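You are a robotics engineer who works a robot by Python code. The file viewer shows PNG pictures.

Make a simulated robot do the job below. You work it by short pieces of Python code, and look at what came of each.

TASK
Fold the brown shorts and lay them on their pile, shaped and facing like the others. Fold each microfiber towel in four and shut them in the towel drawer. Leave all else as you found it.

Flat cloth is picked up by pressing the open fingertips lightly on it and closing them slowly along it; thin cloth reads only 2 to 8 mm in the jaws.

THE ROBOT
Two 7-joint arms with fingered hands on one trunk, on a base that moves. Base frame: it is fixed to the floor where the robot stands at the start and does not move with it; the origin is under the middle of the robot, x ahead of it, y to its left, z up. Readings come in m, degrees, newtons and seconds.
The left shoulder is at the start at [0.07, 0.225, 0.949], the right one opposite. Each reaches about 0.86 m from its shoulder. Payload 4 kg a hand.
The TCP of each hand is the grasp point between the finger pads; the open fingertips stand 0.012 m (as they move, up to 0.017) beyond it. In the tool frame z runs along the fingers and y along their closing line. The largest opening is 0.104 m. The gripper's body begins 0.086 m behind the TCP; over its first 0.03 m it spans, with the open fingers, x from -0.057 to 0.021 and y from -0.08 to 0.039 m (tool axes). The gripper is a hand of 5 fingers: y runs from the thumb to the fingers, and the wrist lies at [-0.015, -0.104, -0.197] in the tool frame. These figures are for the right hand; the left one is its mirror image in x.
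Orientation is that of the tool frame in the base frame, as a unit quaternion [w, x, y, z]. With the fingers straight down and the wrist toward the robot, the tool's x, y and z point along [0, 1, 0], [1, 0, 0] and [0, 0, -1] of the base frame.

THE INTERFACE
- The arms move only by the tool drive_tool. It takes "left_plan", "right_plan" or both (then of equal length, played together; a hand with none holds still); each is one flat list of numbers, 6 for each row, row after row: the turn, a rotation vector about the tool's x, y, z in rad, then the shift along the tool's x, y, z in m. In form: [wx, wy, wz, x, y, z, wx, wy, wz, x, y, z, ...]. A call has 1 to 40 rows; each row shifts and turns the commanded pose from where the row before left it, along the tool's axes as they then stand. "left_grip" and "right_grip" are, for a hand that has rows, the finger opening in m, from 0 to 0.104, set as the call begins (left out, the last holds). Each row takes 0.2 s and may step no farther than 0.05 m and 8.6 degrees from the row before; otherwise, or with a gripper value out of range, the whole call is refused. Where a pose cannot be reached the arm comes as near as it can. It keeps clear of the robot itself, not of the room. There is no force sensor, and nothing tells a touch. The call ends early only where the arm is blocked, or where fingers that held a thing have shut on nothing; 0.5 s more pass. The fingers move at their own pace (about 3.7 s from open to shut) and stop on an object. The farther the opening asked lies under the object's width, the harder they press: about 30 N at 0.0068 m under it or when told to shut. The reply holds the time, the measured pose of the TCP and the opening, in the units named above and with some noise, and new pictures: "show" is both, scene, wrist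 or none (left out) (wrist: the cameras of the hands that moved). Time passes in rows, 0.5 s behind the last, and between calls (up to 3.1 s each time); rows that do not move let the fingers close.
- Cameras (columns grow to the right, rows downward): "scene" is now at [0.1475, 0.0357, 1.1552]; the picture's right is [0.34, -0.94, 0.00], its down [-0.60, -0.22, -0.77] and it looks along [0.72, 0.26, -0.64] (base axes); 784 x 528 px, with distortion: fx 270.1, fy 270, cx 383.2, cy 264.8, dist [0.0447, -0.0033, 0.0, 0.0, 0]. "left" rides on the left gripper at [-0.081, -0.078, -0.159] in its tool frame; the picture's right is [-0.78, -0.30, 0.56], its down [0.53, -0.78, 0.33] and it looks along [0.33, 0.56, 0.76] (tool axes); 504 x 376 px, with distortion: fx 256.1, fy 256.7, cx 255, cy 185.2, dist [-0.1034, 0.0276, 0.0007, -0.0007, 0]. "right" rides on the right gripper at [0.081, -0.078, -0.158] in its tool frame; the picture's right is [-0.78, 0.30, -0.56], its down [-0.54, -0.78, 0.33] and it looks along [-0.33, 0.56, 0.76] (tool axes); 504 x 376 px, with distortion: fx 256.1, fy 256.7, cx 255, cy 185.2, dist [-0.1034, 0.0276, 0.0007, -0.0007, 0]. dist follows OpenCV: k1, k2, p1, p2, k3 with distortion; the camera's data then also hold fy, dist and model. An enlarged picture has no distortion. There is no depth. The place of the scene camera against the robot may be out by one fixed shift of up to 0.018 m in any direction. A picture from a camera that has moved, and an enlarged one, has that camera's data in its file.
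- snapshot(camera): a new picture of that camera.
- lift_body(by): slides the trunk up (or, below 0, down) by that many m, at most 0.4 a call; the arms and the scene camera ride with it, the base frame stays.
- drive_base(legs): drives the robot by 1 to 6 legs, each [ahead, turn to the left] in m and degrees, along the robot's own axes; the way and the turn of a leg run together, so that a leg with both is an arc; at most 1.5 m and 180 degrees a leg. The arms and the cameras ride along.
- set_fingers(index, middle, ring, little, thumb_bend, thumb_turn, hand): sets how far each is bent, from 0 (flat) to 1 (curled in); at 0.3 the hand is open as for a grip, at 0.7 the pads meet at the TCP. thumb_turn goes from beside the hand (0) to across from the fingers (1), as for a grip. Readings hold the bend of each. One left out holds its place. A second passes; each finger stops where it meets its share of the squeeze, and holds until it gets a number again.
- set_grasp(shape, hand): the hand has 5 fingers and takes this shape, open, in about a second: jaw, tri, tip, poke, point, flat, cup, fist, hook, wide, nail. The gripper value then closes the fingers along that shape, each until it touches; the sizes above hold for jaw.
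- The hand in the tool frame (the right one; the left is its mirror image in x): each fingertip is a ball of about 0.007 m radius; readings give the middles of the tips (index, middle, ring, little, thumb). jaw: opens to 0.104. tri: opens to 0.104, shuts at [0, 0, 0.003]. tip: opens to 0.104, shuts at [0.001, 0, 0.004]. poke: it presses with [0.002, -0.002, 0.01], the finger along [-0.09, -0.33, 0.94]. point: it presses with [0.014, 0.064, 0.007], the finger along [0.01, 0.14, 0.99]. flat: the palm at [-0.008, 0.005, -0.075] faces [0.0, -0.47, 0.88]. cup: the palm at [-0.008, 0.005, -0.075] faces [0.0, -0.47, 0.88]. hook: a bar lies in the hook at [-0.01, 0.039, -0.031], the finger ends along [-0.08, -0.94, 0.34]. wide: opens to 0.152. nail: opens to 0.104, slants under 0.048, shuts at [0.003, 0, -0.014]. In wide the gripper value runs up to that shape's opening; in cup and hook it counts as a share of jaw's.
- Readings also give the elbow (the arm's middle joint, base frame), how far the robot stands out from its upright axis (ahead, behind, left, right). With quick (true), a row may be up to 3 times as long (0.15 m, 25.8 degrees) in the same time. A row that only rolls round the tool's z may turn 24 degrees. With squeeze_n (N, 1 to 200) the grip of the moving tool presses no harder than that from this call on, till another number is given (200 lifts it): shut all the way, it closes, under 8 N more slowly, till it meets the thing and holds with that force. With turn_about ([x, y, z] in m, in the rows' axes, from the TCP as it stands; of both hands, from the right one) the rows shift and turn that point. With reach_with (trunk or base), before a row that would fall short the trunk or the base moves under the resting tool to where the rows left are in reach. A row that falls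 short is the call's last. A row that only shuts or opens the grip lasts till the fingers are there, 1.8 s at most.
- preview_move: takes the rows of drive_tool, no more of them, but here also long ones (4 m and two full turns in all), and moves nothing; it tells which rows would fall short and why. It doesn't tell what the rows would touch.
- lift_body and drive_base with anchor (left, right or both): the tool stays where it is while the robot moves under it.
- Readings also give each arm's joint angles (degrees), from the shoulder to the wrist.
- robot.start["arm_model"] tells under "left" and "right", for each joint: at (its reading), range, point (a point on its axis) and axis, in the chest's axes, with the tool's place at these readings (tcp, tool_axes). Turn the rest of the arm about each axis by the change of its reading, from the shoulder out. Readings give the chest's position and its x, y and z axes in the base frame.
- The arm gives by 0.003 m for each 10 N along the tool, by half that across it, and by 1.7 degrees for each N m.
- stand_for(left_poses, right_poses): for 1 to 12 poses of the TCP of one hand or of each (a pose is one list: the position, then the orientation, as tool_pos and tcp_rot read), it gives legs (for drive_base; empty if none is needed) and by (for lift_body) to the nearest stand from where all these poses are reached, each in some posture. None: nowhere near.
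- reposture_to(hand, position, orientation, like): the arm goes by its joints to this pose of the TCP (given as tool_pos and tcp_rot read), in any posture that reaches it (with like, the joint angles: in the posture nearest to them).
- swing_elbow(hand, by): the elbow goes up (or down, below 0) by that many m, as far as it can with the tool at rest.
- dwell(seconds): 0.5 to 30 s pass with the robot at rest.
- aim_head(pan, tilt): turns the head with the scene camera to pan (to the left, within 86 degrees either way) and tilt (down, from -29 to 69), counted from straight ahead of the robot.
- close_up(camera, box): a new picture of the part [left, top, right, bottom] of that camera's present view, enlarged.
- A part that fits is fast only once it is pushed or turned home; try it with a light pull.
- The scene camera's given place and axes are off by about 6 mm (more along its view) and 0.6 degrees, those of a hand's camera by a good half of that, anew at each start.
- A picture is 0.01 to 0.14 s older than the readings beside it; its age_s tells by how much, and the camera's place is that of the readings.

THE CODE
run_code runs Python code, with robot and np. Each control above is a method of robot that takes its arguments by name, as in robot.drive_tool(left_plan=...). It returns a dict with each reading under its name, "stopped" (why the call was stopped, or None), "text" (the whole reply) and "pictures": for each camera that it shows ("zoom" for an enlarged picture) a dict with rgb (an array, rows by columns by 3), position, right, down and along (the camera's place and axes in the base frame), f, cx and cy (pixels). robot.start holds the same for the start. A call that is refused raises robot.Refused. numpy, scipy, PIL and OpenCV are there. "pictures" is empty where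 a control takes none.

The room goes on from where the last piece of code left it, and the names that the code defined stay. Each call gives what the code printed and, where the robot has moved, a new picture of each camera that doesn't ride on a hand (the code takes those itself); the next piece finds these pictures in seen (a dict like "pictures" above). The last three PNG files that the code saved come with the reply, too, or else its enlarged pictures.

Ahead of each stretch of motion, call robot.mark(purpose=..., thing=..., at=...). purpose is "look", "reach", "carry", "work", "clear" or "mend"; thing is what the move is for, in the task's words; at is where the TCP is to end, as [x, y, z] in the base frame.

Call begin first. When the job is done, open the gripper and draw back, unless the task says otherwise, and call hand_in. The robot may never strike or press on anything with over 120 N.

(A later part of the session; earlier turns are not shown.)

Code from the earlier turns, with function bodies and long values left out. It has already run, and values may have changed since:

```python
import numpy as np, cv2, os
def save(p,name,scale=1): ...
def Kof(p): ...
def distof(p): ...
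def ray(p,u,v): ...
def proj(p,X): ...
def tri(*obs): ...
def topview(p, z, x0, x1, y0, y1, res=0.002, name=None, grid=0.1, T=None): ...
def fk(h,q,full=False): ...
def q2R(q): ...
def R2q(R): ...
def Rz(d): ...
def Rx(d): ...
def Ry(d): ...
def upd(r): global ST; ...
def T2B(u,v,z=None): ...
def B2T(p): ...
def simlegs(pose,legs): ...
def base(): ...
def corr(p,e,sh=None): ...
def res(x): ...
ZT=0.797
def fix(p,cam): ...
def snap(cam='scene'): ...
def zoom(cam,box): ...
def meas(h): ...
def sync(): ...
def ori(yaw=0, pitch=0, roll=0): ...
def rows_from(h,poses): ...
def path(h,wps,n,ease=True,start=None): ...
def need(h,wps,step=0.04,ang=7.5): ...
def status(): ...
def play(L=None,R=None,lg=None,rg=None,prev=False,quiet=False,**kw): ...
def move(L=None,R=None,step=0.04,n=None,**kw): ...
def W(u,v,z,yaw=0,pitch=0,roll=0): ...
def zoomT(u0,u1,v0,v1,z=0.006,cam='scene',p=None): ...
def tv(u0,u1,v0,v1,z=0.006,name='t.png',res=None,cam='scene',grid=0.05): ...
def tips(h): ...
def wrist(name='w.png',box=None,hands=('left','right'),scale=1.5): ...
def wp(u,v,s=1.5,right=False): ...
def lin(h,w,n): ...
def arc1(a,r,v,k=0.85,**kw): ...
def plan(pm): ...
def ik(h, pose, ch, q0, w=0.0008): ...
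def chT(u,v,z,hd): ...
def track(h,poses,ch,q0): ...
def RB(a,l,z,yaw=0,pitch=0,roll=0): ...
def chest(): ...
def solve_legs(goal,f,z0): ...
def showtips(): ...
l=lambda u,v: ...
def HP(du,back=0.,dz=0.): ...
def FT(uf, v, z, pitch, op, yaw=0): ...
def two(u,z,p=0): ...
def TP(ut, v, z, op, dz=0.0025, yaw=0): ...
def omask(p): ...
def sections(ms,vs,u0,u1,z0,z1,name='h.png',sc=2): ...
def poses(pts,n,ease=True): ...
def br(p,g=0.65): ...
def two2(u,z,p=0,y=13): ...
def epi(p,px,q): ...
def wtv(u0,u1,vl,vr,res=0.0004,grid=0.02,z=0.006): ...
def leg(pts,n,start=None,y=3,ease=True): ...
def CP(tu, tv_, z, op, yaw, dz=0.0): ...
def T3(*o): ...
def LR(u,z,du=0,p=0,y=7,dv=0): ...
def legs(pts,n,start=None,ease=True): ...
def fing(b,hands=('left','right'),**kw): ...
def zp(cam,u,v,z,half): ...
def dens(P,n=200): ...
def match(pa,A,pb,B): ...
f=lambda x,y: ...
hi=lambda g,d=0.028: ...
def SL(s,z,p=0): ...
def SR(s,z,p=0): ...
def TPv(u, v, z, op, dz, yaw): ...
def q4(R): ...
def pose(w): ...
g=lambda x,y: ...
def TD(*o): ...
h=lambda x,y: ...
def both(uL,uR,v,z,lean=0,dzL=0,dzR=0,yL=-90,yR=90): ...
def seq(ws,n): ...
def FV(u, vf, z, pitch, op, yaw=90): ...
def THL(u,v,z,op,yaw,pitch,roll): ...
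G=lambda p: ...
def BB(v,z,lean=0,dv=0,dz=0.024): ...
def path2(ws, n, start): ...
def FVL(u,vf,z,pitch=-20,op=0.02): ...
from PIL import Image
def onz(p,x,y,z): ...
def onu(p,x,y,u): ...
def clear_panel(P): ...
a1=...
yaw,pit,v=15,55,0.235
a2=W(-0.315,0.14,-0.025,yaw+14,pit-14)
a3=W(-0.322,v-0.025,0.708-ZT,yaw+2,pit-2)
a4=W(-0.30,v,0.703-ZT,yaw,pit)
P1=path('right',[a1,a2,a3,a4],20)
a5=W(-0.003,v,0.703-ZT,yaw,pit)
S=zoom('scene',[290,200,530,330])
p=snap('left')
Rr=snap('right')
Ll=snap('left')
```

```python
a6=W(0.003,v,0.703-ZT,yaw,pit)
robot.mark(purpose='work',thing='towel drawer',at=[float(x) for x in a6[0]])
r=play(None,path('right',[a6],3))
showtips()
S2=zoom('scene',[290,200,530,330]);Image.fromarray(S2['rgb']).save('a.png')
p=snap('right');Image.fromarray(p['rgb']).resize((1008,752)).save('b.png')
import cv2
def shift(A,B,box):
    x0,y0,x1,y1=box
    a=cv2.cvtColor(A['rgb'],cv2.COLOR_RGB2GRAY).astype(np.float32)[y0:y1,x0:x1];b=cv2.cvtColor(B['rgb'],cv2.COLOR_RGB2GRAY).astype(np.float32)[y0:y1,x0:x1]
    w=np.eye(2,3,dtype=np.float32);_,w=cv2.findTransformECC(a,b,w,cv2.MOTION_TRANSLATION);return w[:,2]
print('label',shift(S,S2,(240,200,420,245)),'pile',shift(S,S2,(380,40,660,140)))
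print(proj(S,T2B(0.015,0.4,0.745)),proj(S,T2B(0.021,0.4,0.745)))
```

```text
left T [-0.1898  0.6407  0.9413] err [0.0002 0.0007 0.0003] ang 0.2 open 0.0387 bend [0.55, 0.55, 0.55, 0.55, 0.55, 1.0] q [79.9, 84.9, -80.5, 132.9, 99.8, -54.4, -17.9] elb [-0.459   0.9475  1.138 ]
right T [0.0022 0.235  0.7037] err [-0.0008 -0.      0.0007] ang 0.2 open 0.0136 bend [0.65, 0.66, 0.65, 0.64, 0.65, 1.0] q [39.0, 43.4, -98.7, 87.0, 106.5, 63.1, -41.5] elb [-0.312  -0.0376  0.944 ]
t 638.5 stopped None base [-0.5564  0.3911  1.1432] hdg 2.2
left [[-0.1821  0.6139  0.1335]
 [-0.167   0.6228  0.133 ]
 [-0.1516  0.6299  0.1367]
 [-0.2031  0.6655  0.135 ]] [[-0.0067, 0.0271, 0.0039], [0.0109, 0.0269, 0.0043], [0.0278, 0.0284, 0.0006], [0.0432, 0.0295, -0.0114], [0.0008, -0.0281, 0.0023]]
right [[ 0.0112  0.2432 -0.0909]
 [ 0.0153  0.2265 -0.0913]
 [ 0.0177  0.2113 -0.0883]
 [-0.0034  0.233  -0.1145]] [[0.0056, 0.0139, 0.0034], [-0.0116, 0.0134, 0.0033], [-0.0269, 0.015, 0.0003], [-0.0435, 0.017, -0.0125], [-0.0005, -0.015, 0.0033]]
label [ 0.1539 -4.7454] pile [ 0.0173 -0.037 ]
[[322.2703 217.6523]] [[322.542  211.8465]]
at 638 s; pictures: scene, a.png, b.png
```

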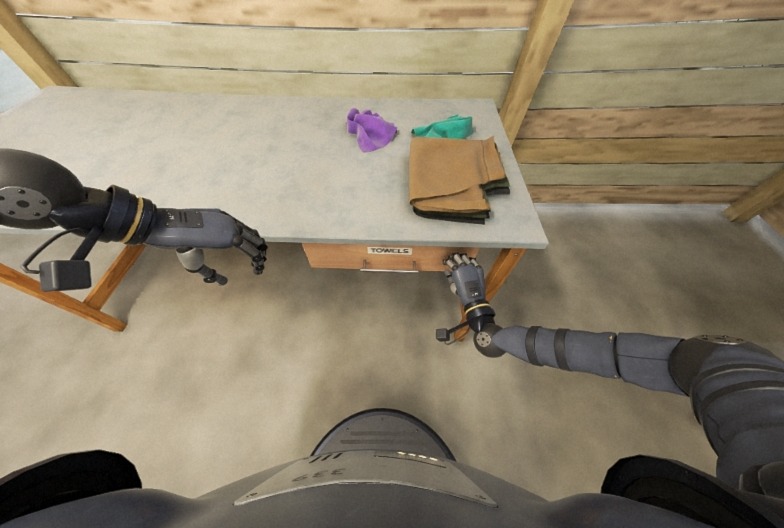

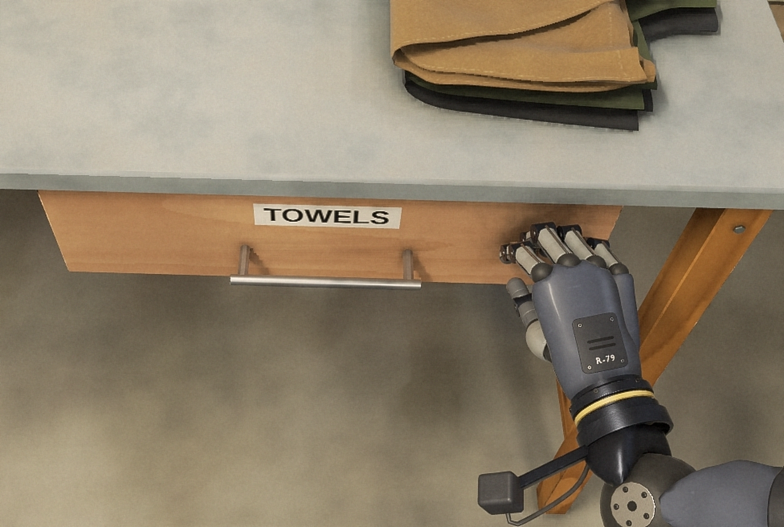

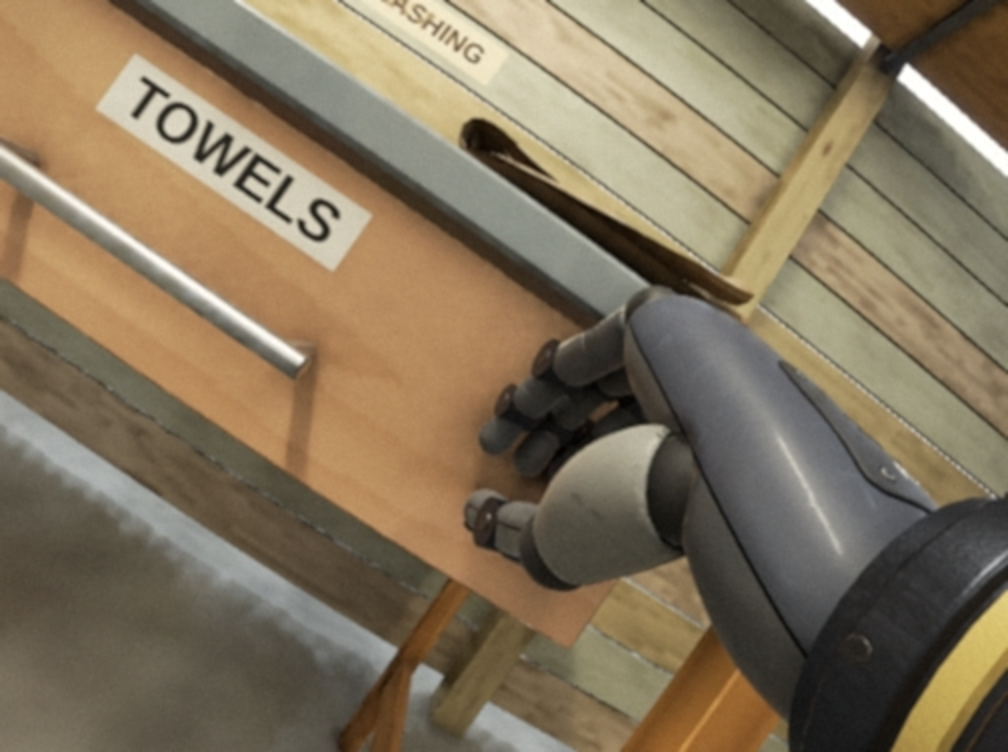

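```python
b1=W(-0.08,0.228,0.708-ZT,yaw,pit)
b2=W(-0.22,0.18,0.76-ZT,yaw+8,pit-5)
P=path('right',[b1,b2],12)
r=play(None,P,prev=True)
if 'every row is in reach' in r['text']:
    robot.mark(purpose='clear',thing='towel drawer',at=[float(x) for x in b2[0]])
    r=play(None,P,rg=0.07)
S3=zoom('scene',[290,200,530,330]);Image.fromarray(S3['rgb']).save('a.png')
print('label',shift(S2,S3,(240,195,420,240)),'pile',shift(S2,S3,(380,40,660,140)))
S4=zoom('scene',[330,90,550,240]);Image.fromarray(S4['rgb']).save('b.png')
p=snap('right');Image.fromarray(p['rgb']).resize((1008,752)).save('c.png')
```

```text
every row is in reach
right fingertips at the last pose, as now bent (base frame): [[0.423, 0.113, 0.769], [0.431, 0.098, 0.769], [0.438, 0.084, 0.772], [0.44, 0.066, 0.781], [0.41, 0.098, 0.747]]
left T [-0.1898  0.6407  0.9413] err [0.0002 0.0007 0.0003] ang 0.2 open 0.0387 bend [0.55, 0.55, 0.55, 0.55, 0.55, 1.0] q [79.8, 84.9, -80.6, 132.9, 99.6, -54.3, -18.0] elb [-0.459   0.9475  1.139 ]
right T [-0.2206  0.1807  0.7615] err [-0.0006  0.0007  0.0015] ang 0.3 open 0.071 bend [0.43, 0.43, 0.43, 0.45, 0.43, 0.99] q [27.8, 71.0, -110.8, 120.4, 88.3, 72.5, -46.4] elb [-0.4139 -0.135   1.03  ]
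t 641.3 stopped None base [-0.5563  0.391   1.1441] hdg 2.2
label [0.0318 0.3804] pile [-0.1799  0.8497]
at 641 s; pictures: scene, a.png, b.png, c.png
```

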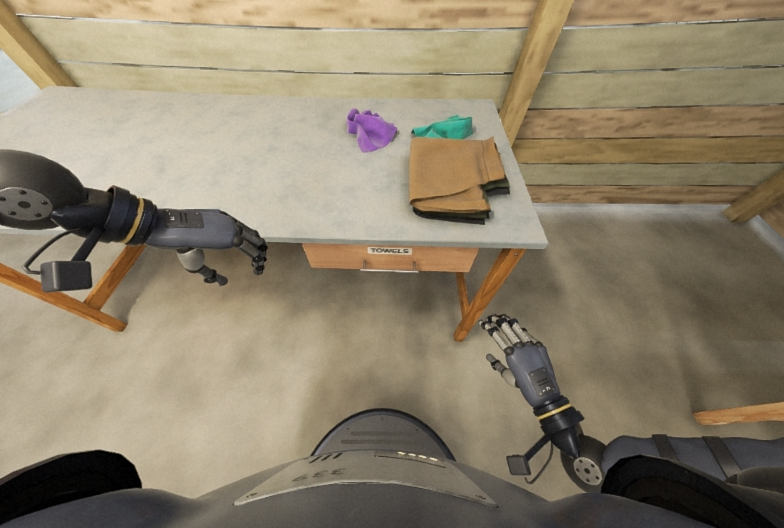

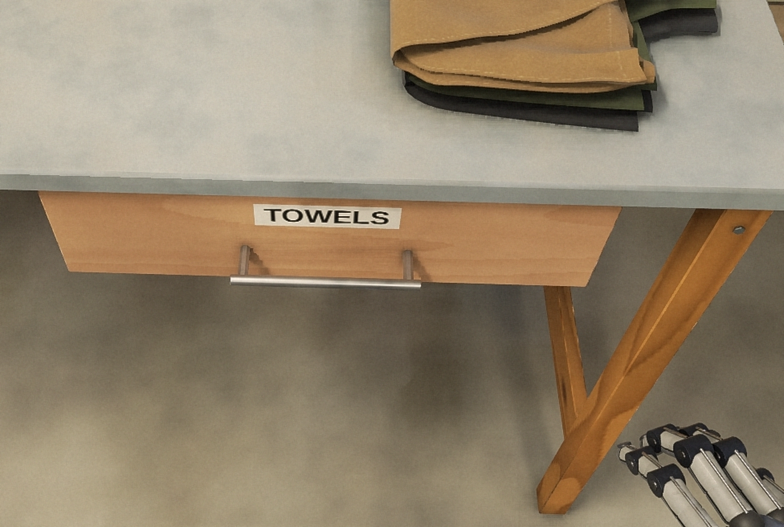

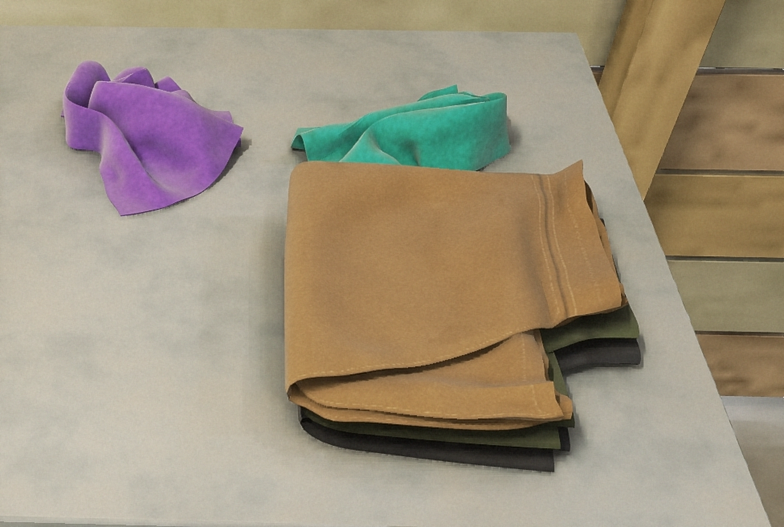

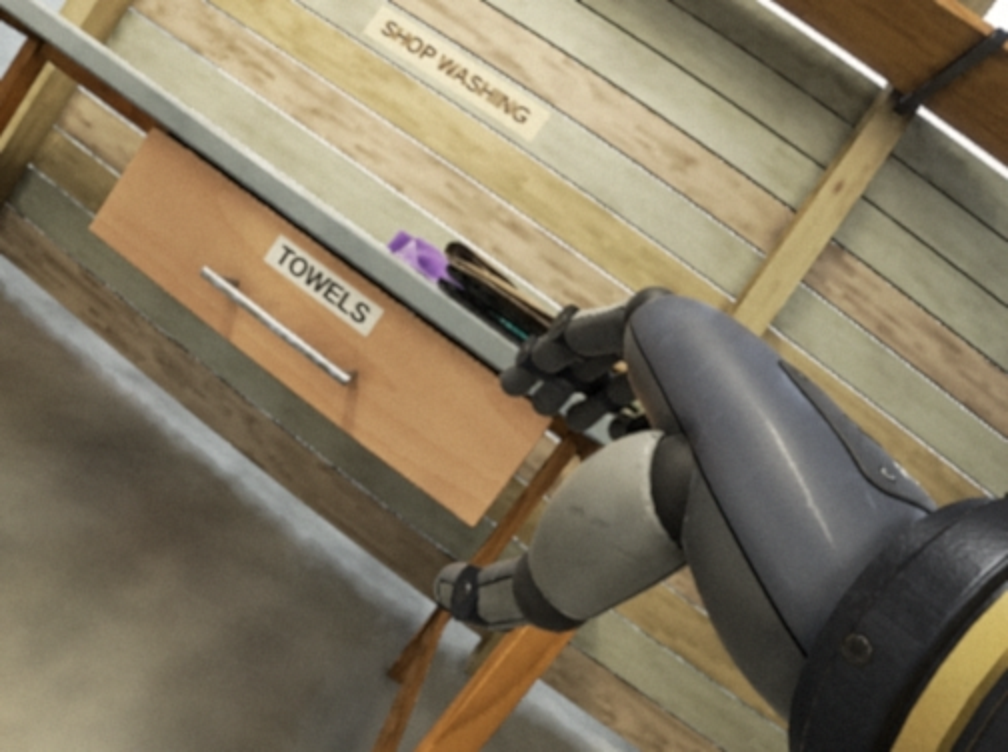

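```python
Image.fromarray(robot.start['pictures']['scene']['rgb']).resize((1568,1056)).save('a.png')
A=zoom('scene',[338,102,408,156]);Image.fromarray(A['rgb']).save('b.png')
B=zoom('scene',[406,102,482,150]);Image.fromarray(B['rgb']).save('c.png')
print(robot.start['text'][:1500])
import os,glob
print(sorted(glob.glob('*.png')))
```

```text
clock: 0.0
left_tool_pos: [0.4336, 0.4303, 0.9022]
left_tcp_rot: [0.0, 0.707, 0.707, 0.0]
left_opening: 0.1035
left_shape: jaw
left_bend: [0.3, 0.3, 0.3, 0.3, 0.3, 0.97]
left_fingertips: [[-0.0061, 0.0582, 0.0028], [0.0113, 0.0587, 0.0041], [0.0275, 0.0596, -0.0007], [0.0433, 0.0561, -0.0193], [0.0004, -0.0587, 0.0021]]
left_joint angles: [15.4, 83.7, 19.1, 116.4, 83.6, -90.2, 24.2]
left_elbow: [0.096, 0.554, 0.925]
right_tool_pos: [0.5658, 0.0413, 0.8461]
right_tcp_rot: [0.0, 0.707, 0.708, 0.0]
right_opening: 0.1038
right_shape: jaw
right_bend: [0.3, 0.3, 0.3, 0.3, 0.3, 0.97]
right_fingertips: [[0.0064, 0.0589, 0.0037], [-0.0108, 0.0598, 0.0047], [-0.0283, 0.0589, 0.0009], [-0.0431, 0.0565, -0.0186], [0.0004, -0.0583, 0.0025]]
right_joint angles: [90.7, 10.5, -74.3, 91.8, -125.7, 97.6, -106.3]
right_elbow: [0.398, -0.266, 0.958]
trunk travel left (down, up): [-0.444, 0.496]
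robot x, y, heading: [-0.0005, -0.0035, -0.1]
stands out: [0.64, 0.27, 0.62, 0.33]
chest position: [0.0001, 0.0002, 0.9487]
chest axes: [[1.0, 0.0, -0.0002], [0.0, 1.0, -0.0002], [0.0002, 0.0002, 1.0]]
head pan, tilt: [20.0, 39.7]
['a.png', 'b.png', 'c.png', 'h.png', 'l.png', 'r.png', 's.png', 't.png', 't2.png', 't3.png', 'w.png', 'w0.png', 'w1.png', 'w2.png', 'z.png']
at 641 s; pictures: a.png, b.png, c.png
```

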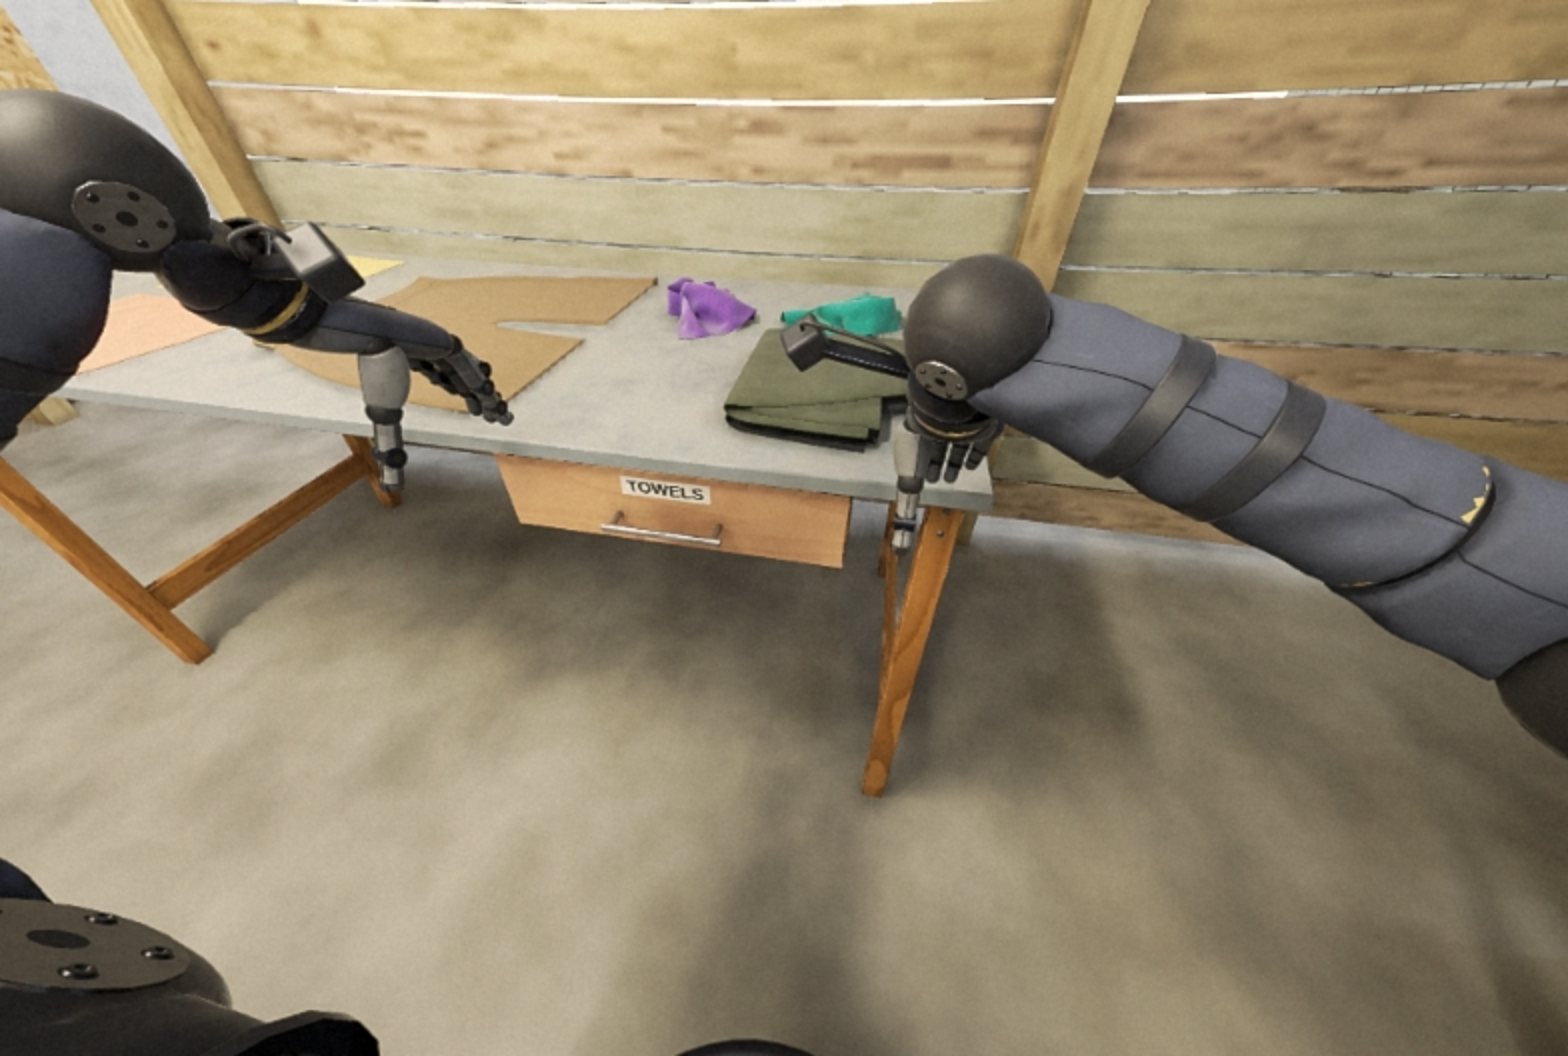

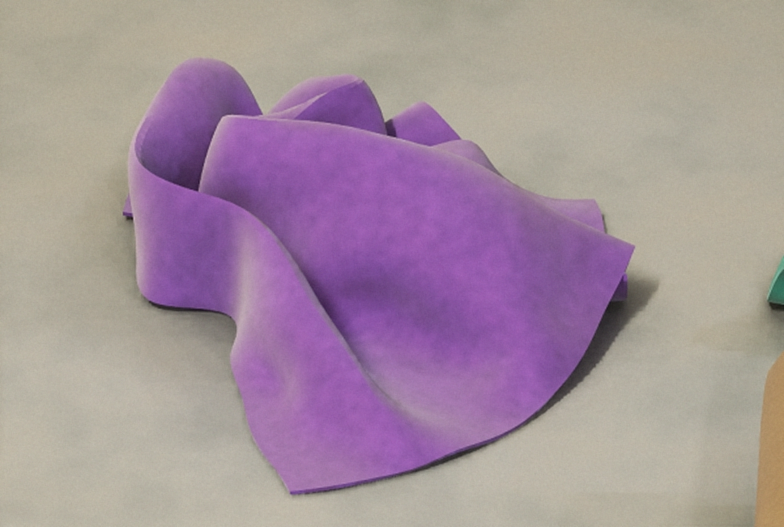

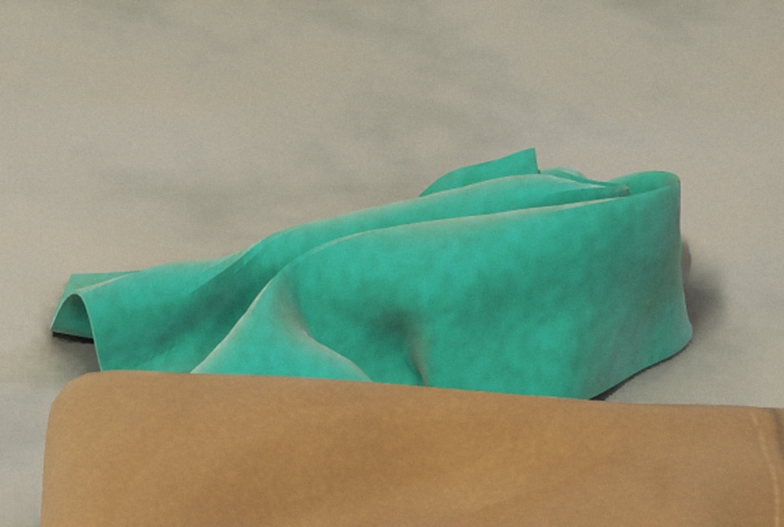

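```python
def ispic(o): return isinstance(o,dict) and 'rgb' in o and 'position' in o
pics={}
for k,o in list(globals().items()):
    if ispic(o): pics[k]=o
    elif isinstance(o,dict) and not k.startswith('_') and k!='pics':
        for kk,oo in o.items():
            if ispic(oo): pics[f'{k}.{kk}']=oo
            elif isinstance(oo,dict):
                for k3,o3 in oo.items():
                    if ispic(o3): pics[f'{k}.{kk}.{k3}']=o3
    elif isinstance(o,(list,tuple)):
        for i,oo in enumerate(o[:20]):
            if ispic(oo): pics[f'{k}[{i}]']=oo
Xp=T2B(0.47,0.45,ZT+0.02);Xt=T2B(0.50,0.16,ZT+0.02)
for k,o in pics.items():
    try:
        h,w=o['rgb'].shape[:2];out=[]
        for X in (Xp,Xt):
            d=(X-np.array(o['position']))@np.array(o['along']);x,y=np.ravel(proj(o,X))[:2]
            out.append((d>0 and 0<x<w and 0<y<h,round(o['f']/d) if d>0 else 0))
        if out[0][0] or out[1][0]: print(k,(w,h),B2T(np.array(o['position'])).round(2),round(o['f']),out)
    except Exception as e: print(k,'err',e)
print(len(pics))
print(onz(A,290,492,ZT),onz(A,634,246,ZT+0.02),onz(A,125,215,ZT),onz(A,145,303,ZT),onz(A,598,200,ZT+0.01),onz(B,52,333,ZT),onz(B,690,340,ZT))
```

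```text
seen.scene (784, 528) [-0.42  0.4   1.33] 270 [(np.True_, 291), (np.True_, 288)]
p (504, 376) [-0.41  0.19  0.8 ] 256 [(np.True_, 287), (np.True_, 283)]
S0 (784, 528) [-0.5   0.15  1.16] 270 [(np.True_, 273), (np.True_, 279)]
S1 (784, 528) [-0.49  0.15  1.51] 270 [(np.True_, 223), (np.True_, 227)]
Zp (784, 527) [-0.49  0.15  1.51] 1603 [(np.True_, 1321), (np.True_, 1347)]
Zr (784, 527) [-0.49  0.15  1.51] 1602 [(np.True_, 1320), (np.True_, 1346)]
Zc (784, 527) [-0.54  0.19  1.47] 1336 [(np.True_, 1347), (np.True_, 1480)]
Z3a (784, 527) [-0.26  0.85  1.48] 795 [(np.True_, 883), (np.False_, 904)]
R3 (504, 376) [0.05 1.05 1.35] 256 [(np.True_, 326), (np.True_, 297)]
Z4 (784, 527) [-0.07  0.89  1.47] 450 [(np.True_, 582), (np.False_, 600)]
Z3af (784, 527) [-0.27  0.84  1.47] 795 [(np.True_, 889), (np.False_, 913)]
A (784, 527) [-0.43  0.39  1.32] 2712 [(np.True_, 2926), (np.False_, 2901)]
Z5r (784, 527) [-0.1   0.42  1.31] 1186 [(np.True_, 1617), (np.True_, 1602)]
Zpf (784, 527) [-0.5   0.15  1.5 ] 1603 [(np.True_, 1319), (np.True_, 1347)]
S0f (784, 528) [-0.5   0.15  1.15] 270 [(np.True_, 272), (np.True_, 280)]
L0f (504, 376) [-0.24  0.43  1.06] 256 [(np.True_, 416), (np.False_, 457)]
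S2f (784, 528) [-0.55  0.18  1.46] 270 [(np.True_, 274), (np.True_, 302)]
S3f (784, 528) [-0.27  0.84  1.47] 270 [(np.True_, 302), (np.True_, 310)]
wR (504, 376) [-0.25  0.47  0.74] 256 [(np.True_, 373), (np.True_, 315)]
pr0 (504, 376) [0.21 1.22 1.28] 256 [(np.True_, 363), (np.True_, 321)]
Rr (504, 376) [-0.19  0.27  0.73] 256 [(np.True_, 395), (np.True_, 365)]
Ll (504, 376) [-0.3   0.67  1.1 ] 256 [(np.True_, 356), (np.True_, 309)]
S4 (784, 527) [-0.43  0.39  1.32] 967 [(np.True_, 1044), (np.True_, 1035)]
B (784, 527) [-0.43  0.39  1.32] 2819 [(np.False_, 3041), (np.True_, 3015)]
78
[0.3803 0.4978 0.797 ] [0.5    0.3874 0.817 ] [0.5513 0.574  0.797 ] [0.4925 0.5595 0.797 ] [0.5493 0.4009 0.807 ] [0.5008 0.3392 0.797 ] [0.5048 0.1239 0.797 ]
at 641 s; pictures: none, as the robot has not moved
```

```python
def sheet(names,fn):
    ims=[cv2.resize(pics[n]['rgb'],(784,527)) for n in names]
    while len(ims)<4: ims.append(np.zeros_like(ims[0]))
    M=np.vstack([np.hstack(ims[:2]),np.hstack(ims[2:4])]).copy()
    for i,n in enumerate(names): cv2.putText(M,n,(10+784*(i%2),25+527*(i//2)),0,0.8,(255,0,0),2)
    Image.fromarray(M).save(fn)
sheet(['Zp','Zr','Zc','Z5r'],'a.png')
for k,o in pics.items():
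    if o['f']>600: 
        c=np.array(o['position']);h,w=o['rgb'].shape[:2]
        print(k,round(o['f']),B2T(c).round(2),onz(o,w/2,h/2,ZT).round(2))
```

```text
Zp 1603 [-0.49  0.15  1.51] [0.28 0.21 0.8 ]
Zr 1602 [-0.49  0.15  1.51] [0.53 0.33 0.8 ]
Zt 1023 [-0.31  1.4   1.32] [0.7  1.34 0.8 ]
a 3531 [-0.08  1.39  1.31] [0.34 1.35 0.8 ]
b 3574 [-0.08  1.39  1.31] [0.34 1.17 0.8 ]
Zs 1180 [-0.49  0.15  1.51] [0.33 0.86 0.8 ]
S2 891 [-0.43  0.39  1.32] [-0.06  0.35  0.8 ]
Zc 1336 [-0.54  0.19  1.47] [0.56 0.34 0.8 ]
Zd 1350 [-0.54  0.19  1.47] [0.31 1.36 0.8 ]
S3 891 [-0.43  0.39  1.32] [-0.06  0.35  0.8 ]
Z3a 795 [-0.26  0.85  1.48] [0.29 0.86 0.8 ]
Z3b 821 [-0.26  0.85  1.48] [0.3  1.55 0.8 ]
ZL 786 [0.31 1.25 0.97] [0.4  1.31 0.8 ]
Z3af 795 [-0.27  0.84  1.47] [0.27 0.86 0.8 ]
A 2712 [-0.43  0.39  1.32] [0.52 0.47 0.8 ]
Z 1098 [-0.43  0.39  1.32] [-0.19  0.4   0.8 ]
Z5p 894 [-0.1   0.42  1.31] [0.22 0.19 0.8 ]
Z5h 987 [-0.1   0.42  1.31] [0.19 0.73 0.8 ]
Z5r 1186 [-0.1   0.42  1.31] [0.52 0.34 0.8 ]
Zpf 1603 [-0.5   0.15  1.5 ] [0.25 0.21 0.8 ]
Za 2645 [-0.31  1.4   1.32] [0.24 1.22 0.8 ]
Zb 1574 [-0.31  1.4   1.32] [0.17 1.34 0.8 ]
Zc1 831 [0.08 0.65 1.1 ] [0.12 0.19 0.8 ]
Zc2 2514 [-0.1   0.42  1.31] [0.12 0.12 0.8 ]
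Zc3 2470 [-0.1   0.42  1.31] [0.35 0.11 0.8 ]
Zh 894 [-0.1   0.39  1.32] [0.   0.42 0.8 ]
s2 3170 [-0.43  0.39  1.32] [-0.16  0.27  0.8 ]
Zd1 817 [-0.52  0.48  1.32] [-0.2  0.4  0.8]
Z6 700 [-0.31  1.39  1.32] [0.26 1.43 0.8 ]
ZS 2852 [-0.08  1.39  1.31] [0.42 1.29 0.8 ]
Z1 4445 [-0.09  1.39  1.32] [0.52 1.54 0.8 ]
Z2 4445 [-0.09  1.39  1.32] [0.53 1.28 0.8 ]
ps 1262 [-0.08  1.39  1.31] [0.4  1.21 0.8 ]
sa 1502 [-0.43  0.39  1.32] [-0.15  0.33  0.8 ]
sb 1678 [-0.43  0.39  1.32] [-0.02  0.21  0.8 ]
ra 905 [-0.18  0.19  1.15] [-0.08  0.72  0.8 ]
p2 1205 [-0.08  1.39  1.31] [1.18 1.11 0.8 ]
r1 904 [-0.16  0.32  0.88] [-0.11  0.3   0.8 ]
r2 838 [-0.16  0.32  0.88] [-0.15  0.29  0.8 ]
l1 638 [-0.27  0.44  0.82] [-0.24  0.43  0.8 ]
l2 1020 [-0.27  0.35  0.98] [-0.19  0.29  0.8 ]
lb2 1144 [-0.25  0.64  1.11] [-0.15  0.4   0.8 ]
rb2 653 [-0.29  0.24  1.06] [-0.17  0.29  0.8 ]
z1 890 [-0.43  0.39  1.32] [-0.19  0.39  0.8 ]
z3 838 [-0.24  0.2   1.06] [-0.15  0.39  0.8 ]
S 891 [-0.43  0.39  1.32] [-0.06  0.35  0.8 ]
S4 967 [-0.43  0.39  1.32] [0.32 0.25 0.8 ]
B 2819 [-0.43  0.39  1.32] [0.55 0.22 0.8 ]
at 641 s; pictures: a.png
```

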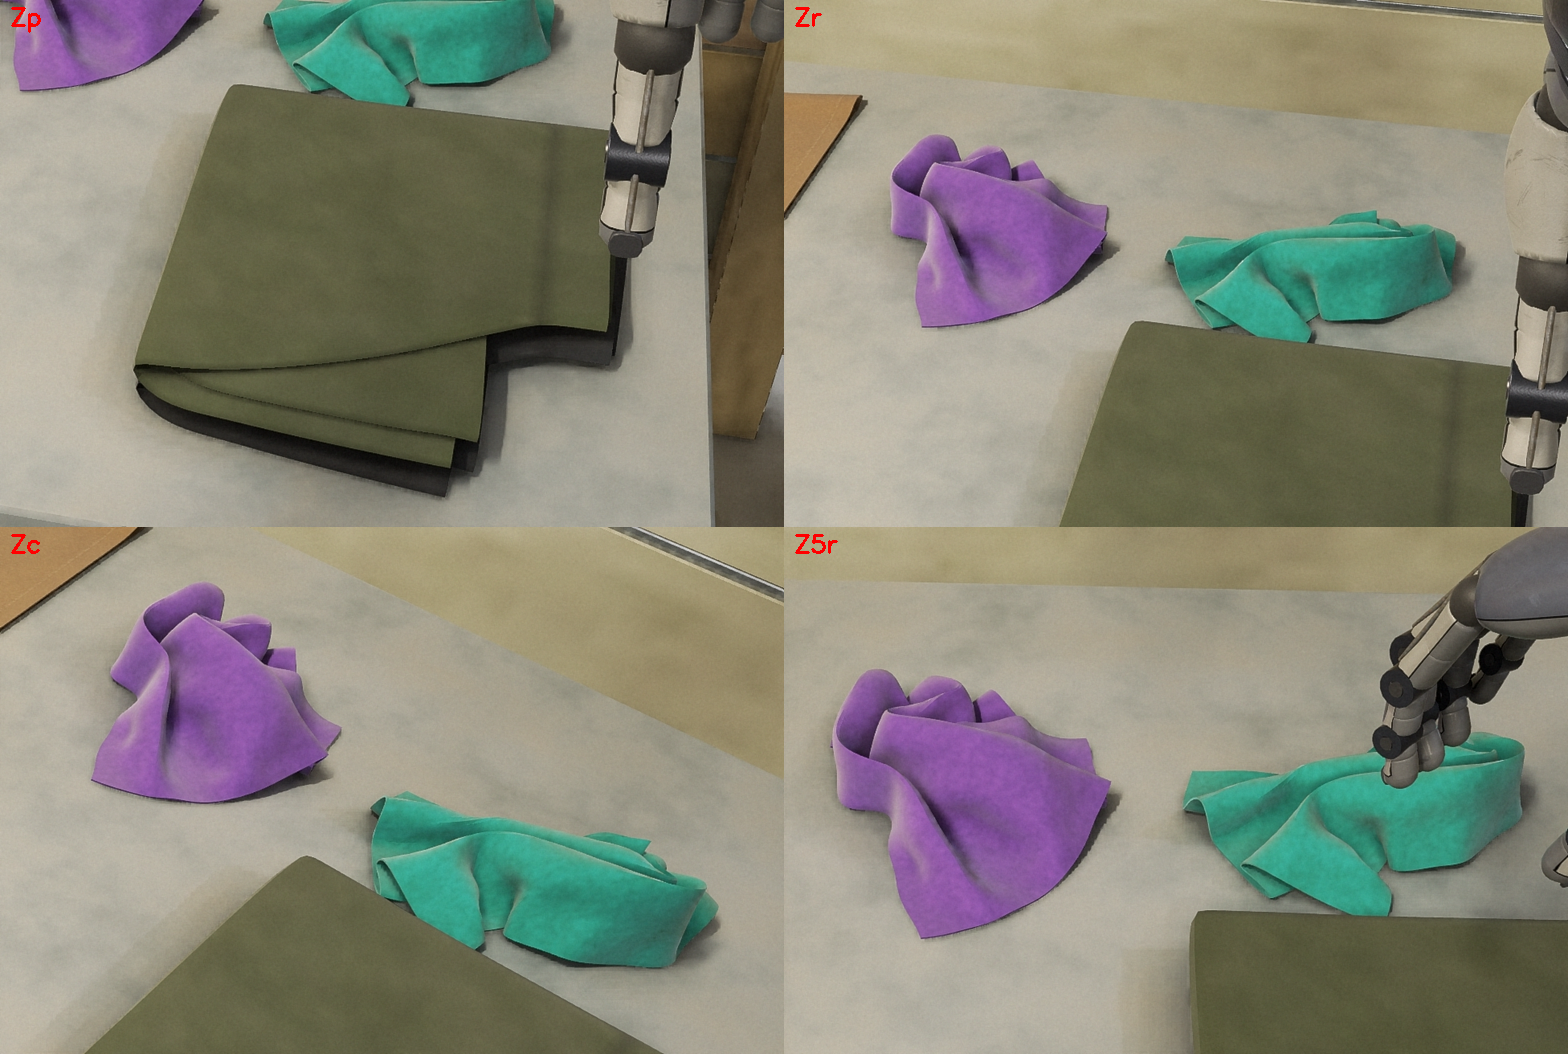

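```python
sheet(['Zd','Z3b','Zt','Z6'],'a.png')
sheet(['A','s2','Za','Z1'],'b.png')
```

```text
at 641 s; pictures: a.png, b.png
```

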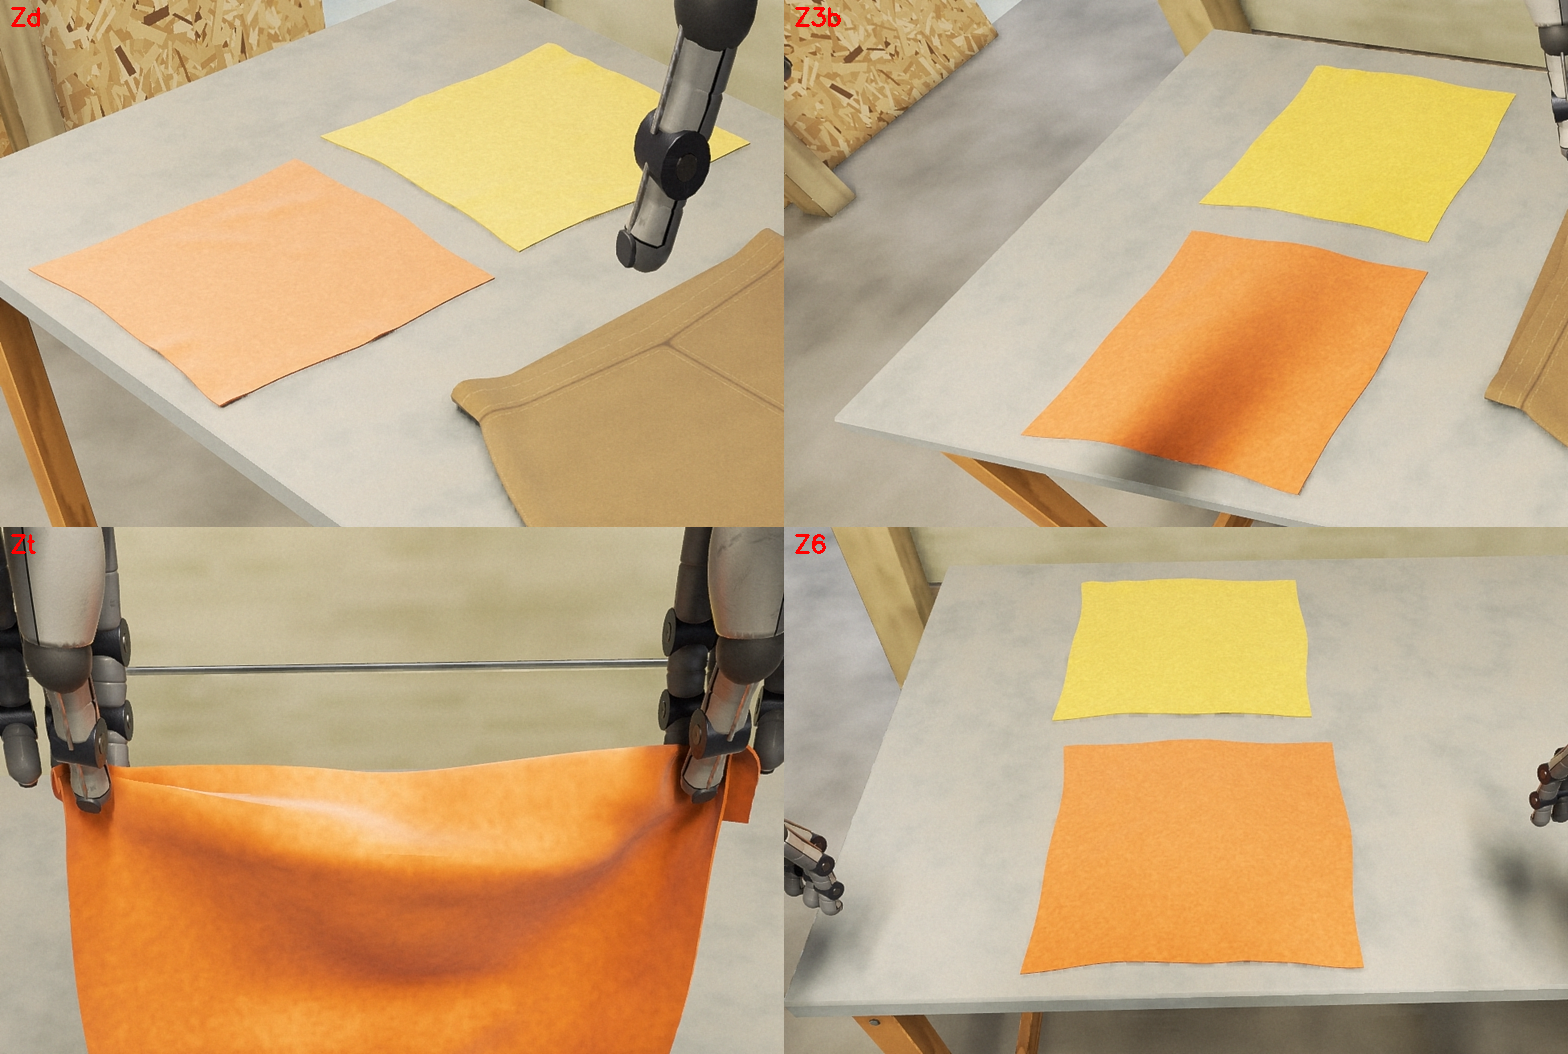

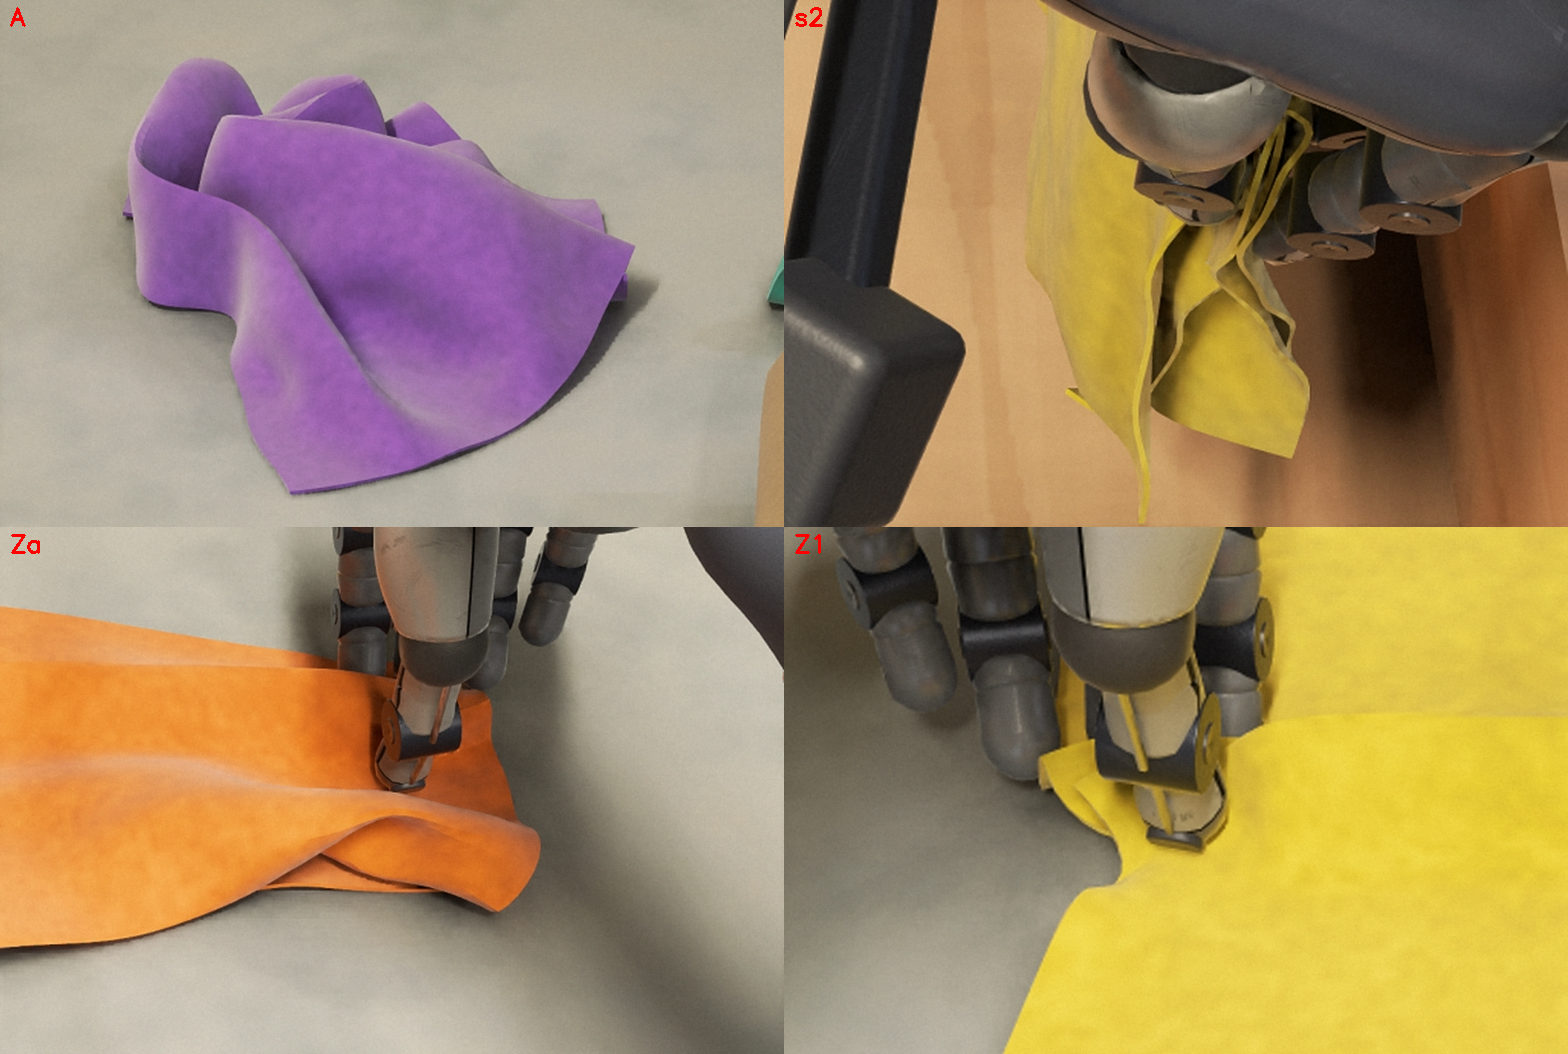

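```python
import linecache,re
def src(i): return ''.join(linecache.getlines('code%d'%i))
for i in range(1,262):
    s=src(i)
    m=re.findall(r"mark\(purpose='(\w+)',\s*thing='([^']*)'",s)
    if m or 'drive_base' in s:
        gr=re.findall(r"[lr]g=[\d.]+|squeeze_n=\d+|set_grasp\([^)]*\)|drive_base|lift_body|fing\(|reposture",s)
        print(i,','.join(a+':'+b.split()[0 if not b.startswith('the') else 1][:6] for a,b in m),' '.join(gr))
```

```text
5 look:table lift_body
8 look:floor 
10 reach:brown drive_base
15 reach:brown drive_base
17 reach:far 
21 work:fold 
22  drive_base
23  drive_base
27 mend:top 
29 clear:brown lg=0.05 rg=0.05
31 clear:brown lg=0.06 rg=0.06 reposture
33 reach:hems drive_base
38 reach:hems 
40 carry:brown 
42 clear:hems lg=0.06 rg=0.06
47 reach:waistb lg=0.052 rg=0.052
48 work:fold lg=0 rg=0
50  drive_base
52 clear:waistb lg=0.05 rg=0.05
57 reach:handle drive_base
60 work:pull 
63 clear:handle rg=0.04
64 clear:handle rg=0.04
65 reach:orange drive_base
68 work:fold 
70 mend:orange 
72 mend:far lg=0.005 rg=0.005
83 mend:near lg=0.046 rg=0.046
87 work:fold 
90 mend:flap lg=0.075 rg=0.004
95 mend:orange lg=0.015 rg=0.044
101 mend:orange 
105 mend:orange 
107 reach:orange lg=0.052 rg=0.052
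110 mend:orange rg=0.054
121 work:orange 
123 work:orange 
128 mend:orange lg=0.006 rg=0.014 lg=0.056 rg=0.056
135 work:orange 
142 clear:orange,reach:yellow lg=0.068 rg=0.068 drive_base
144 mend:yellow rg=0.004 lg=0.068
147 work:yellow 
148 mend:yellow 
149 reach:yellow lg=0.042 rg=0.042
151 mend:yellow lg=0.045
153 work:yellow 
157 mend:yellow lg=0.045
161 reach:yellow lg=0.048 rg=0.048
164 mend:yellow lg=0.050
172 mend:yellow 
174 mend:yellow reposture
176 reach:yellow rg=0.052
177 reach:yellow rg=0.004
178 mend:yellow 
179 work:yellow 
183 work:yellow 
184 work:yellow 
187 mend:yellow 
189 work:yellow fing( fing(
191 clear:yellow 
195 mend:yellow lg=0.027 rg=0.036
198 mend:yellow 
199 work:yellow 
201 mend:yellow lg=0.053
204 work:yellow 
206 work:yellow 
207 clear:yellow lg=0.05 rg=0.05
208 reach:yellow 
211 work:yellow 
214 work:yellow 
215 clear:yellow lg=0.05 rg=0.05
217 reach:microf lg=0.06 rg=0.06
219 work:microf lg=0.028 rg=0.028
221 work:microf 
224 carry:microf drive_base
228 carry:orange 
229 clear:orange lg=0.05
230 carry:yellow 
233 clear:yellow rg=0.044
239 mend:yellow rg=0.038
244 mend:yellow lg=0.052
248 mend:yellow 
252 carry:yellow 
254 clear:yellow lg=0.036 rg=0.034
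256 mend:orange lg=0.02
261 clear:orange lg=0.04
at 641 s; pictures: none, as the robot has not moved
```

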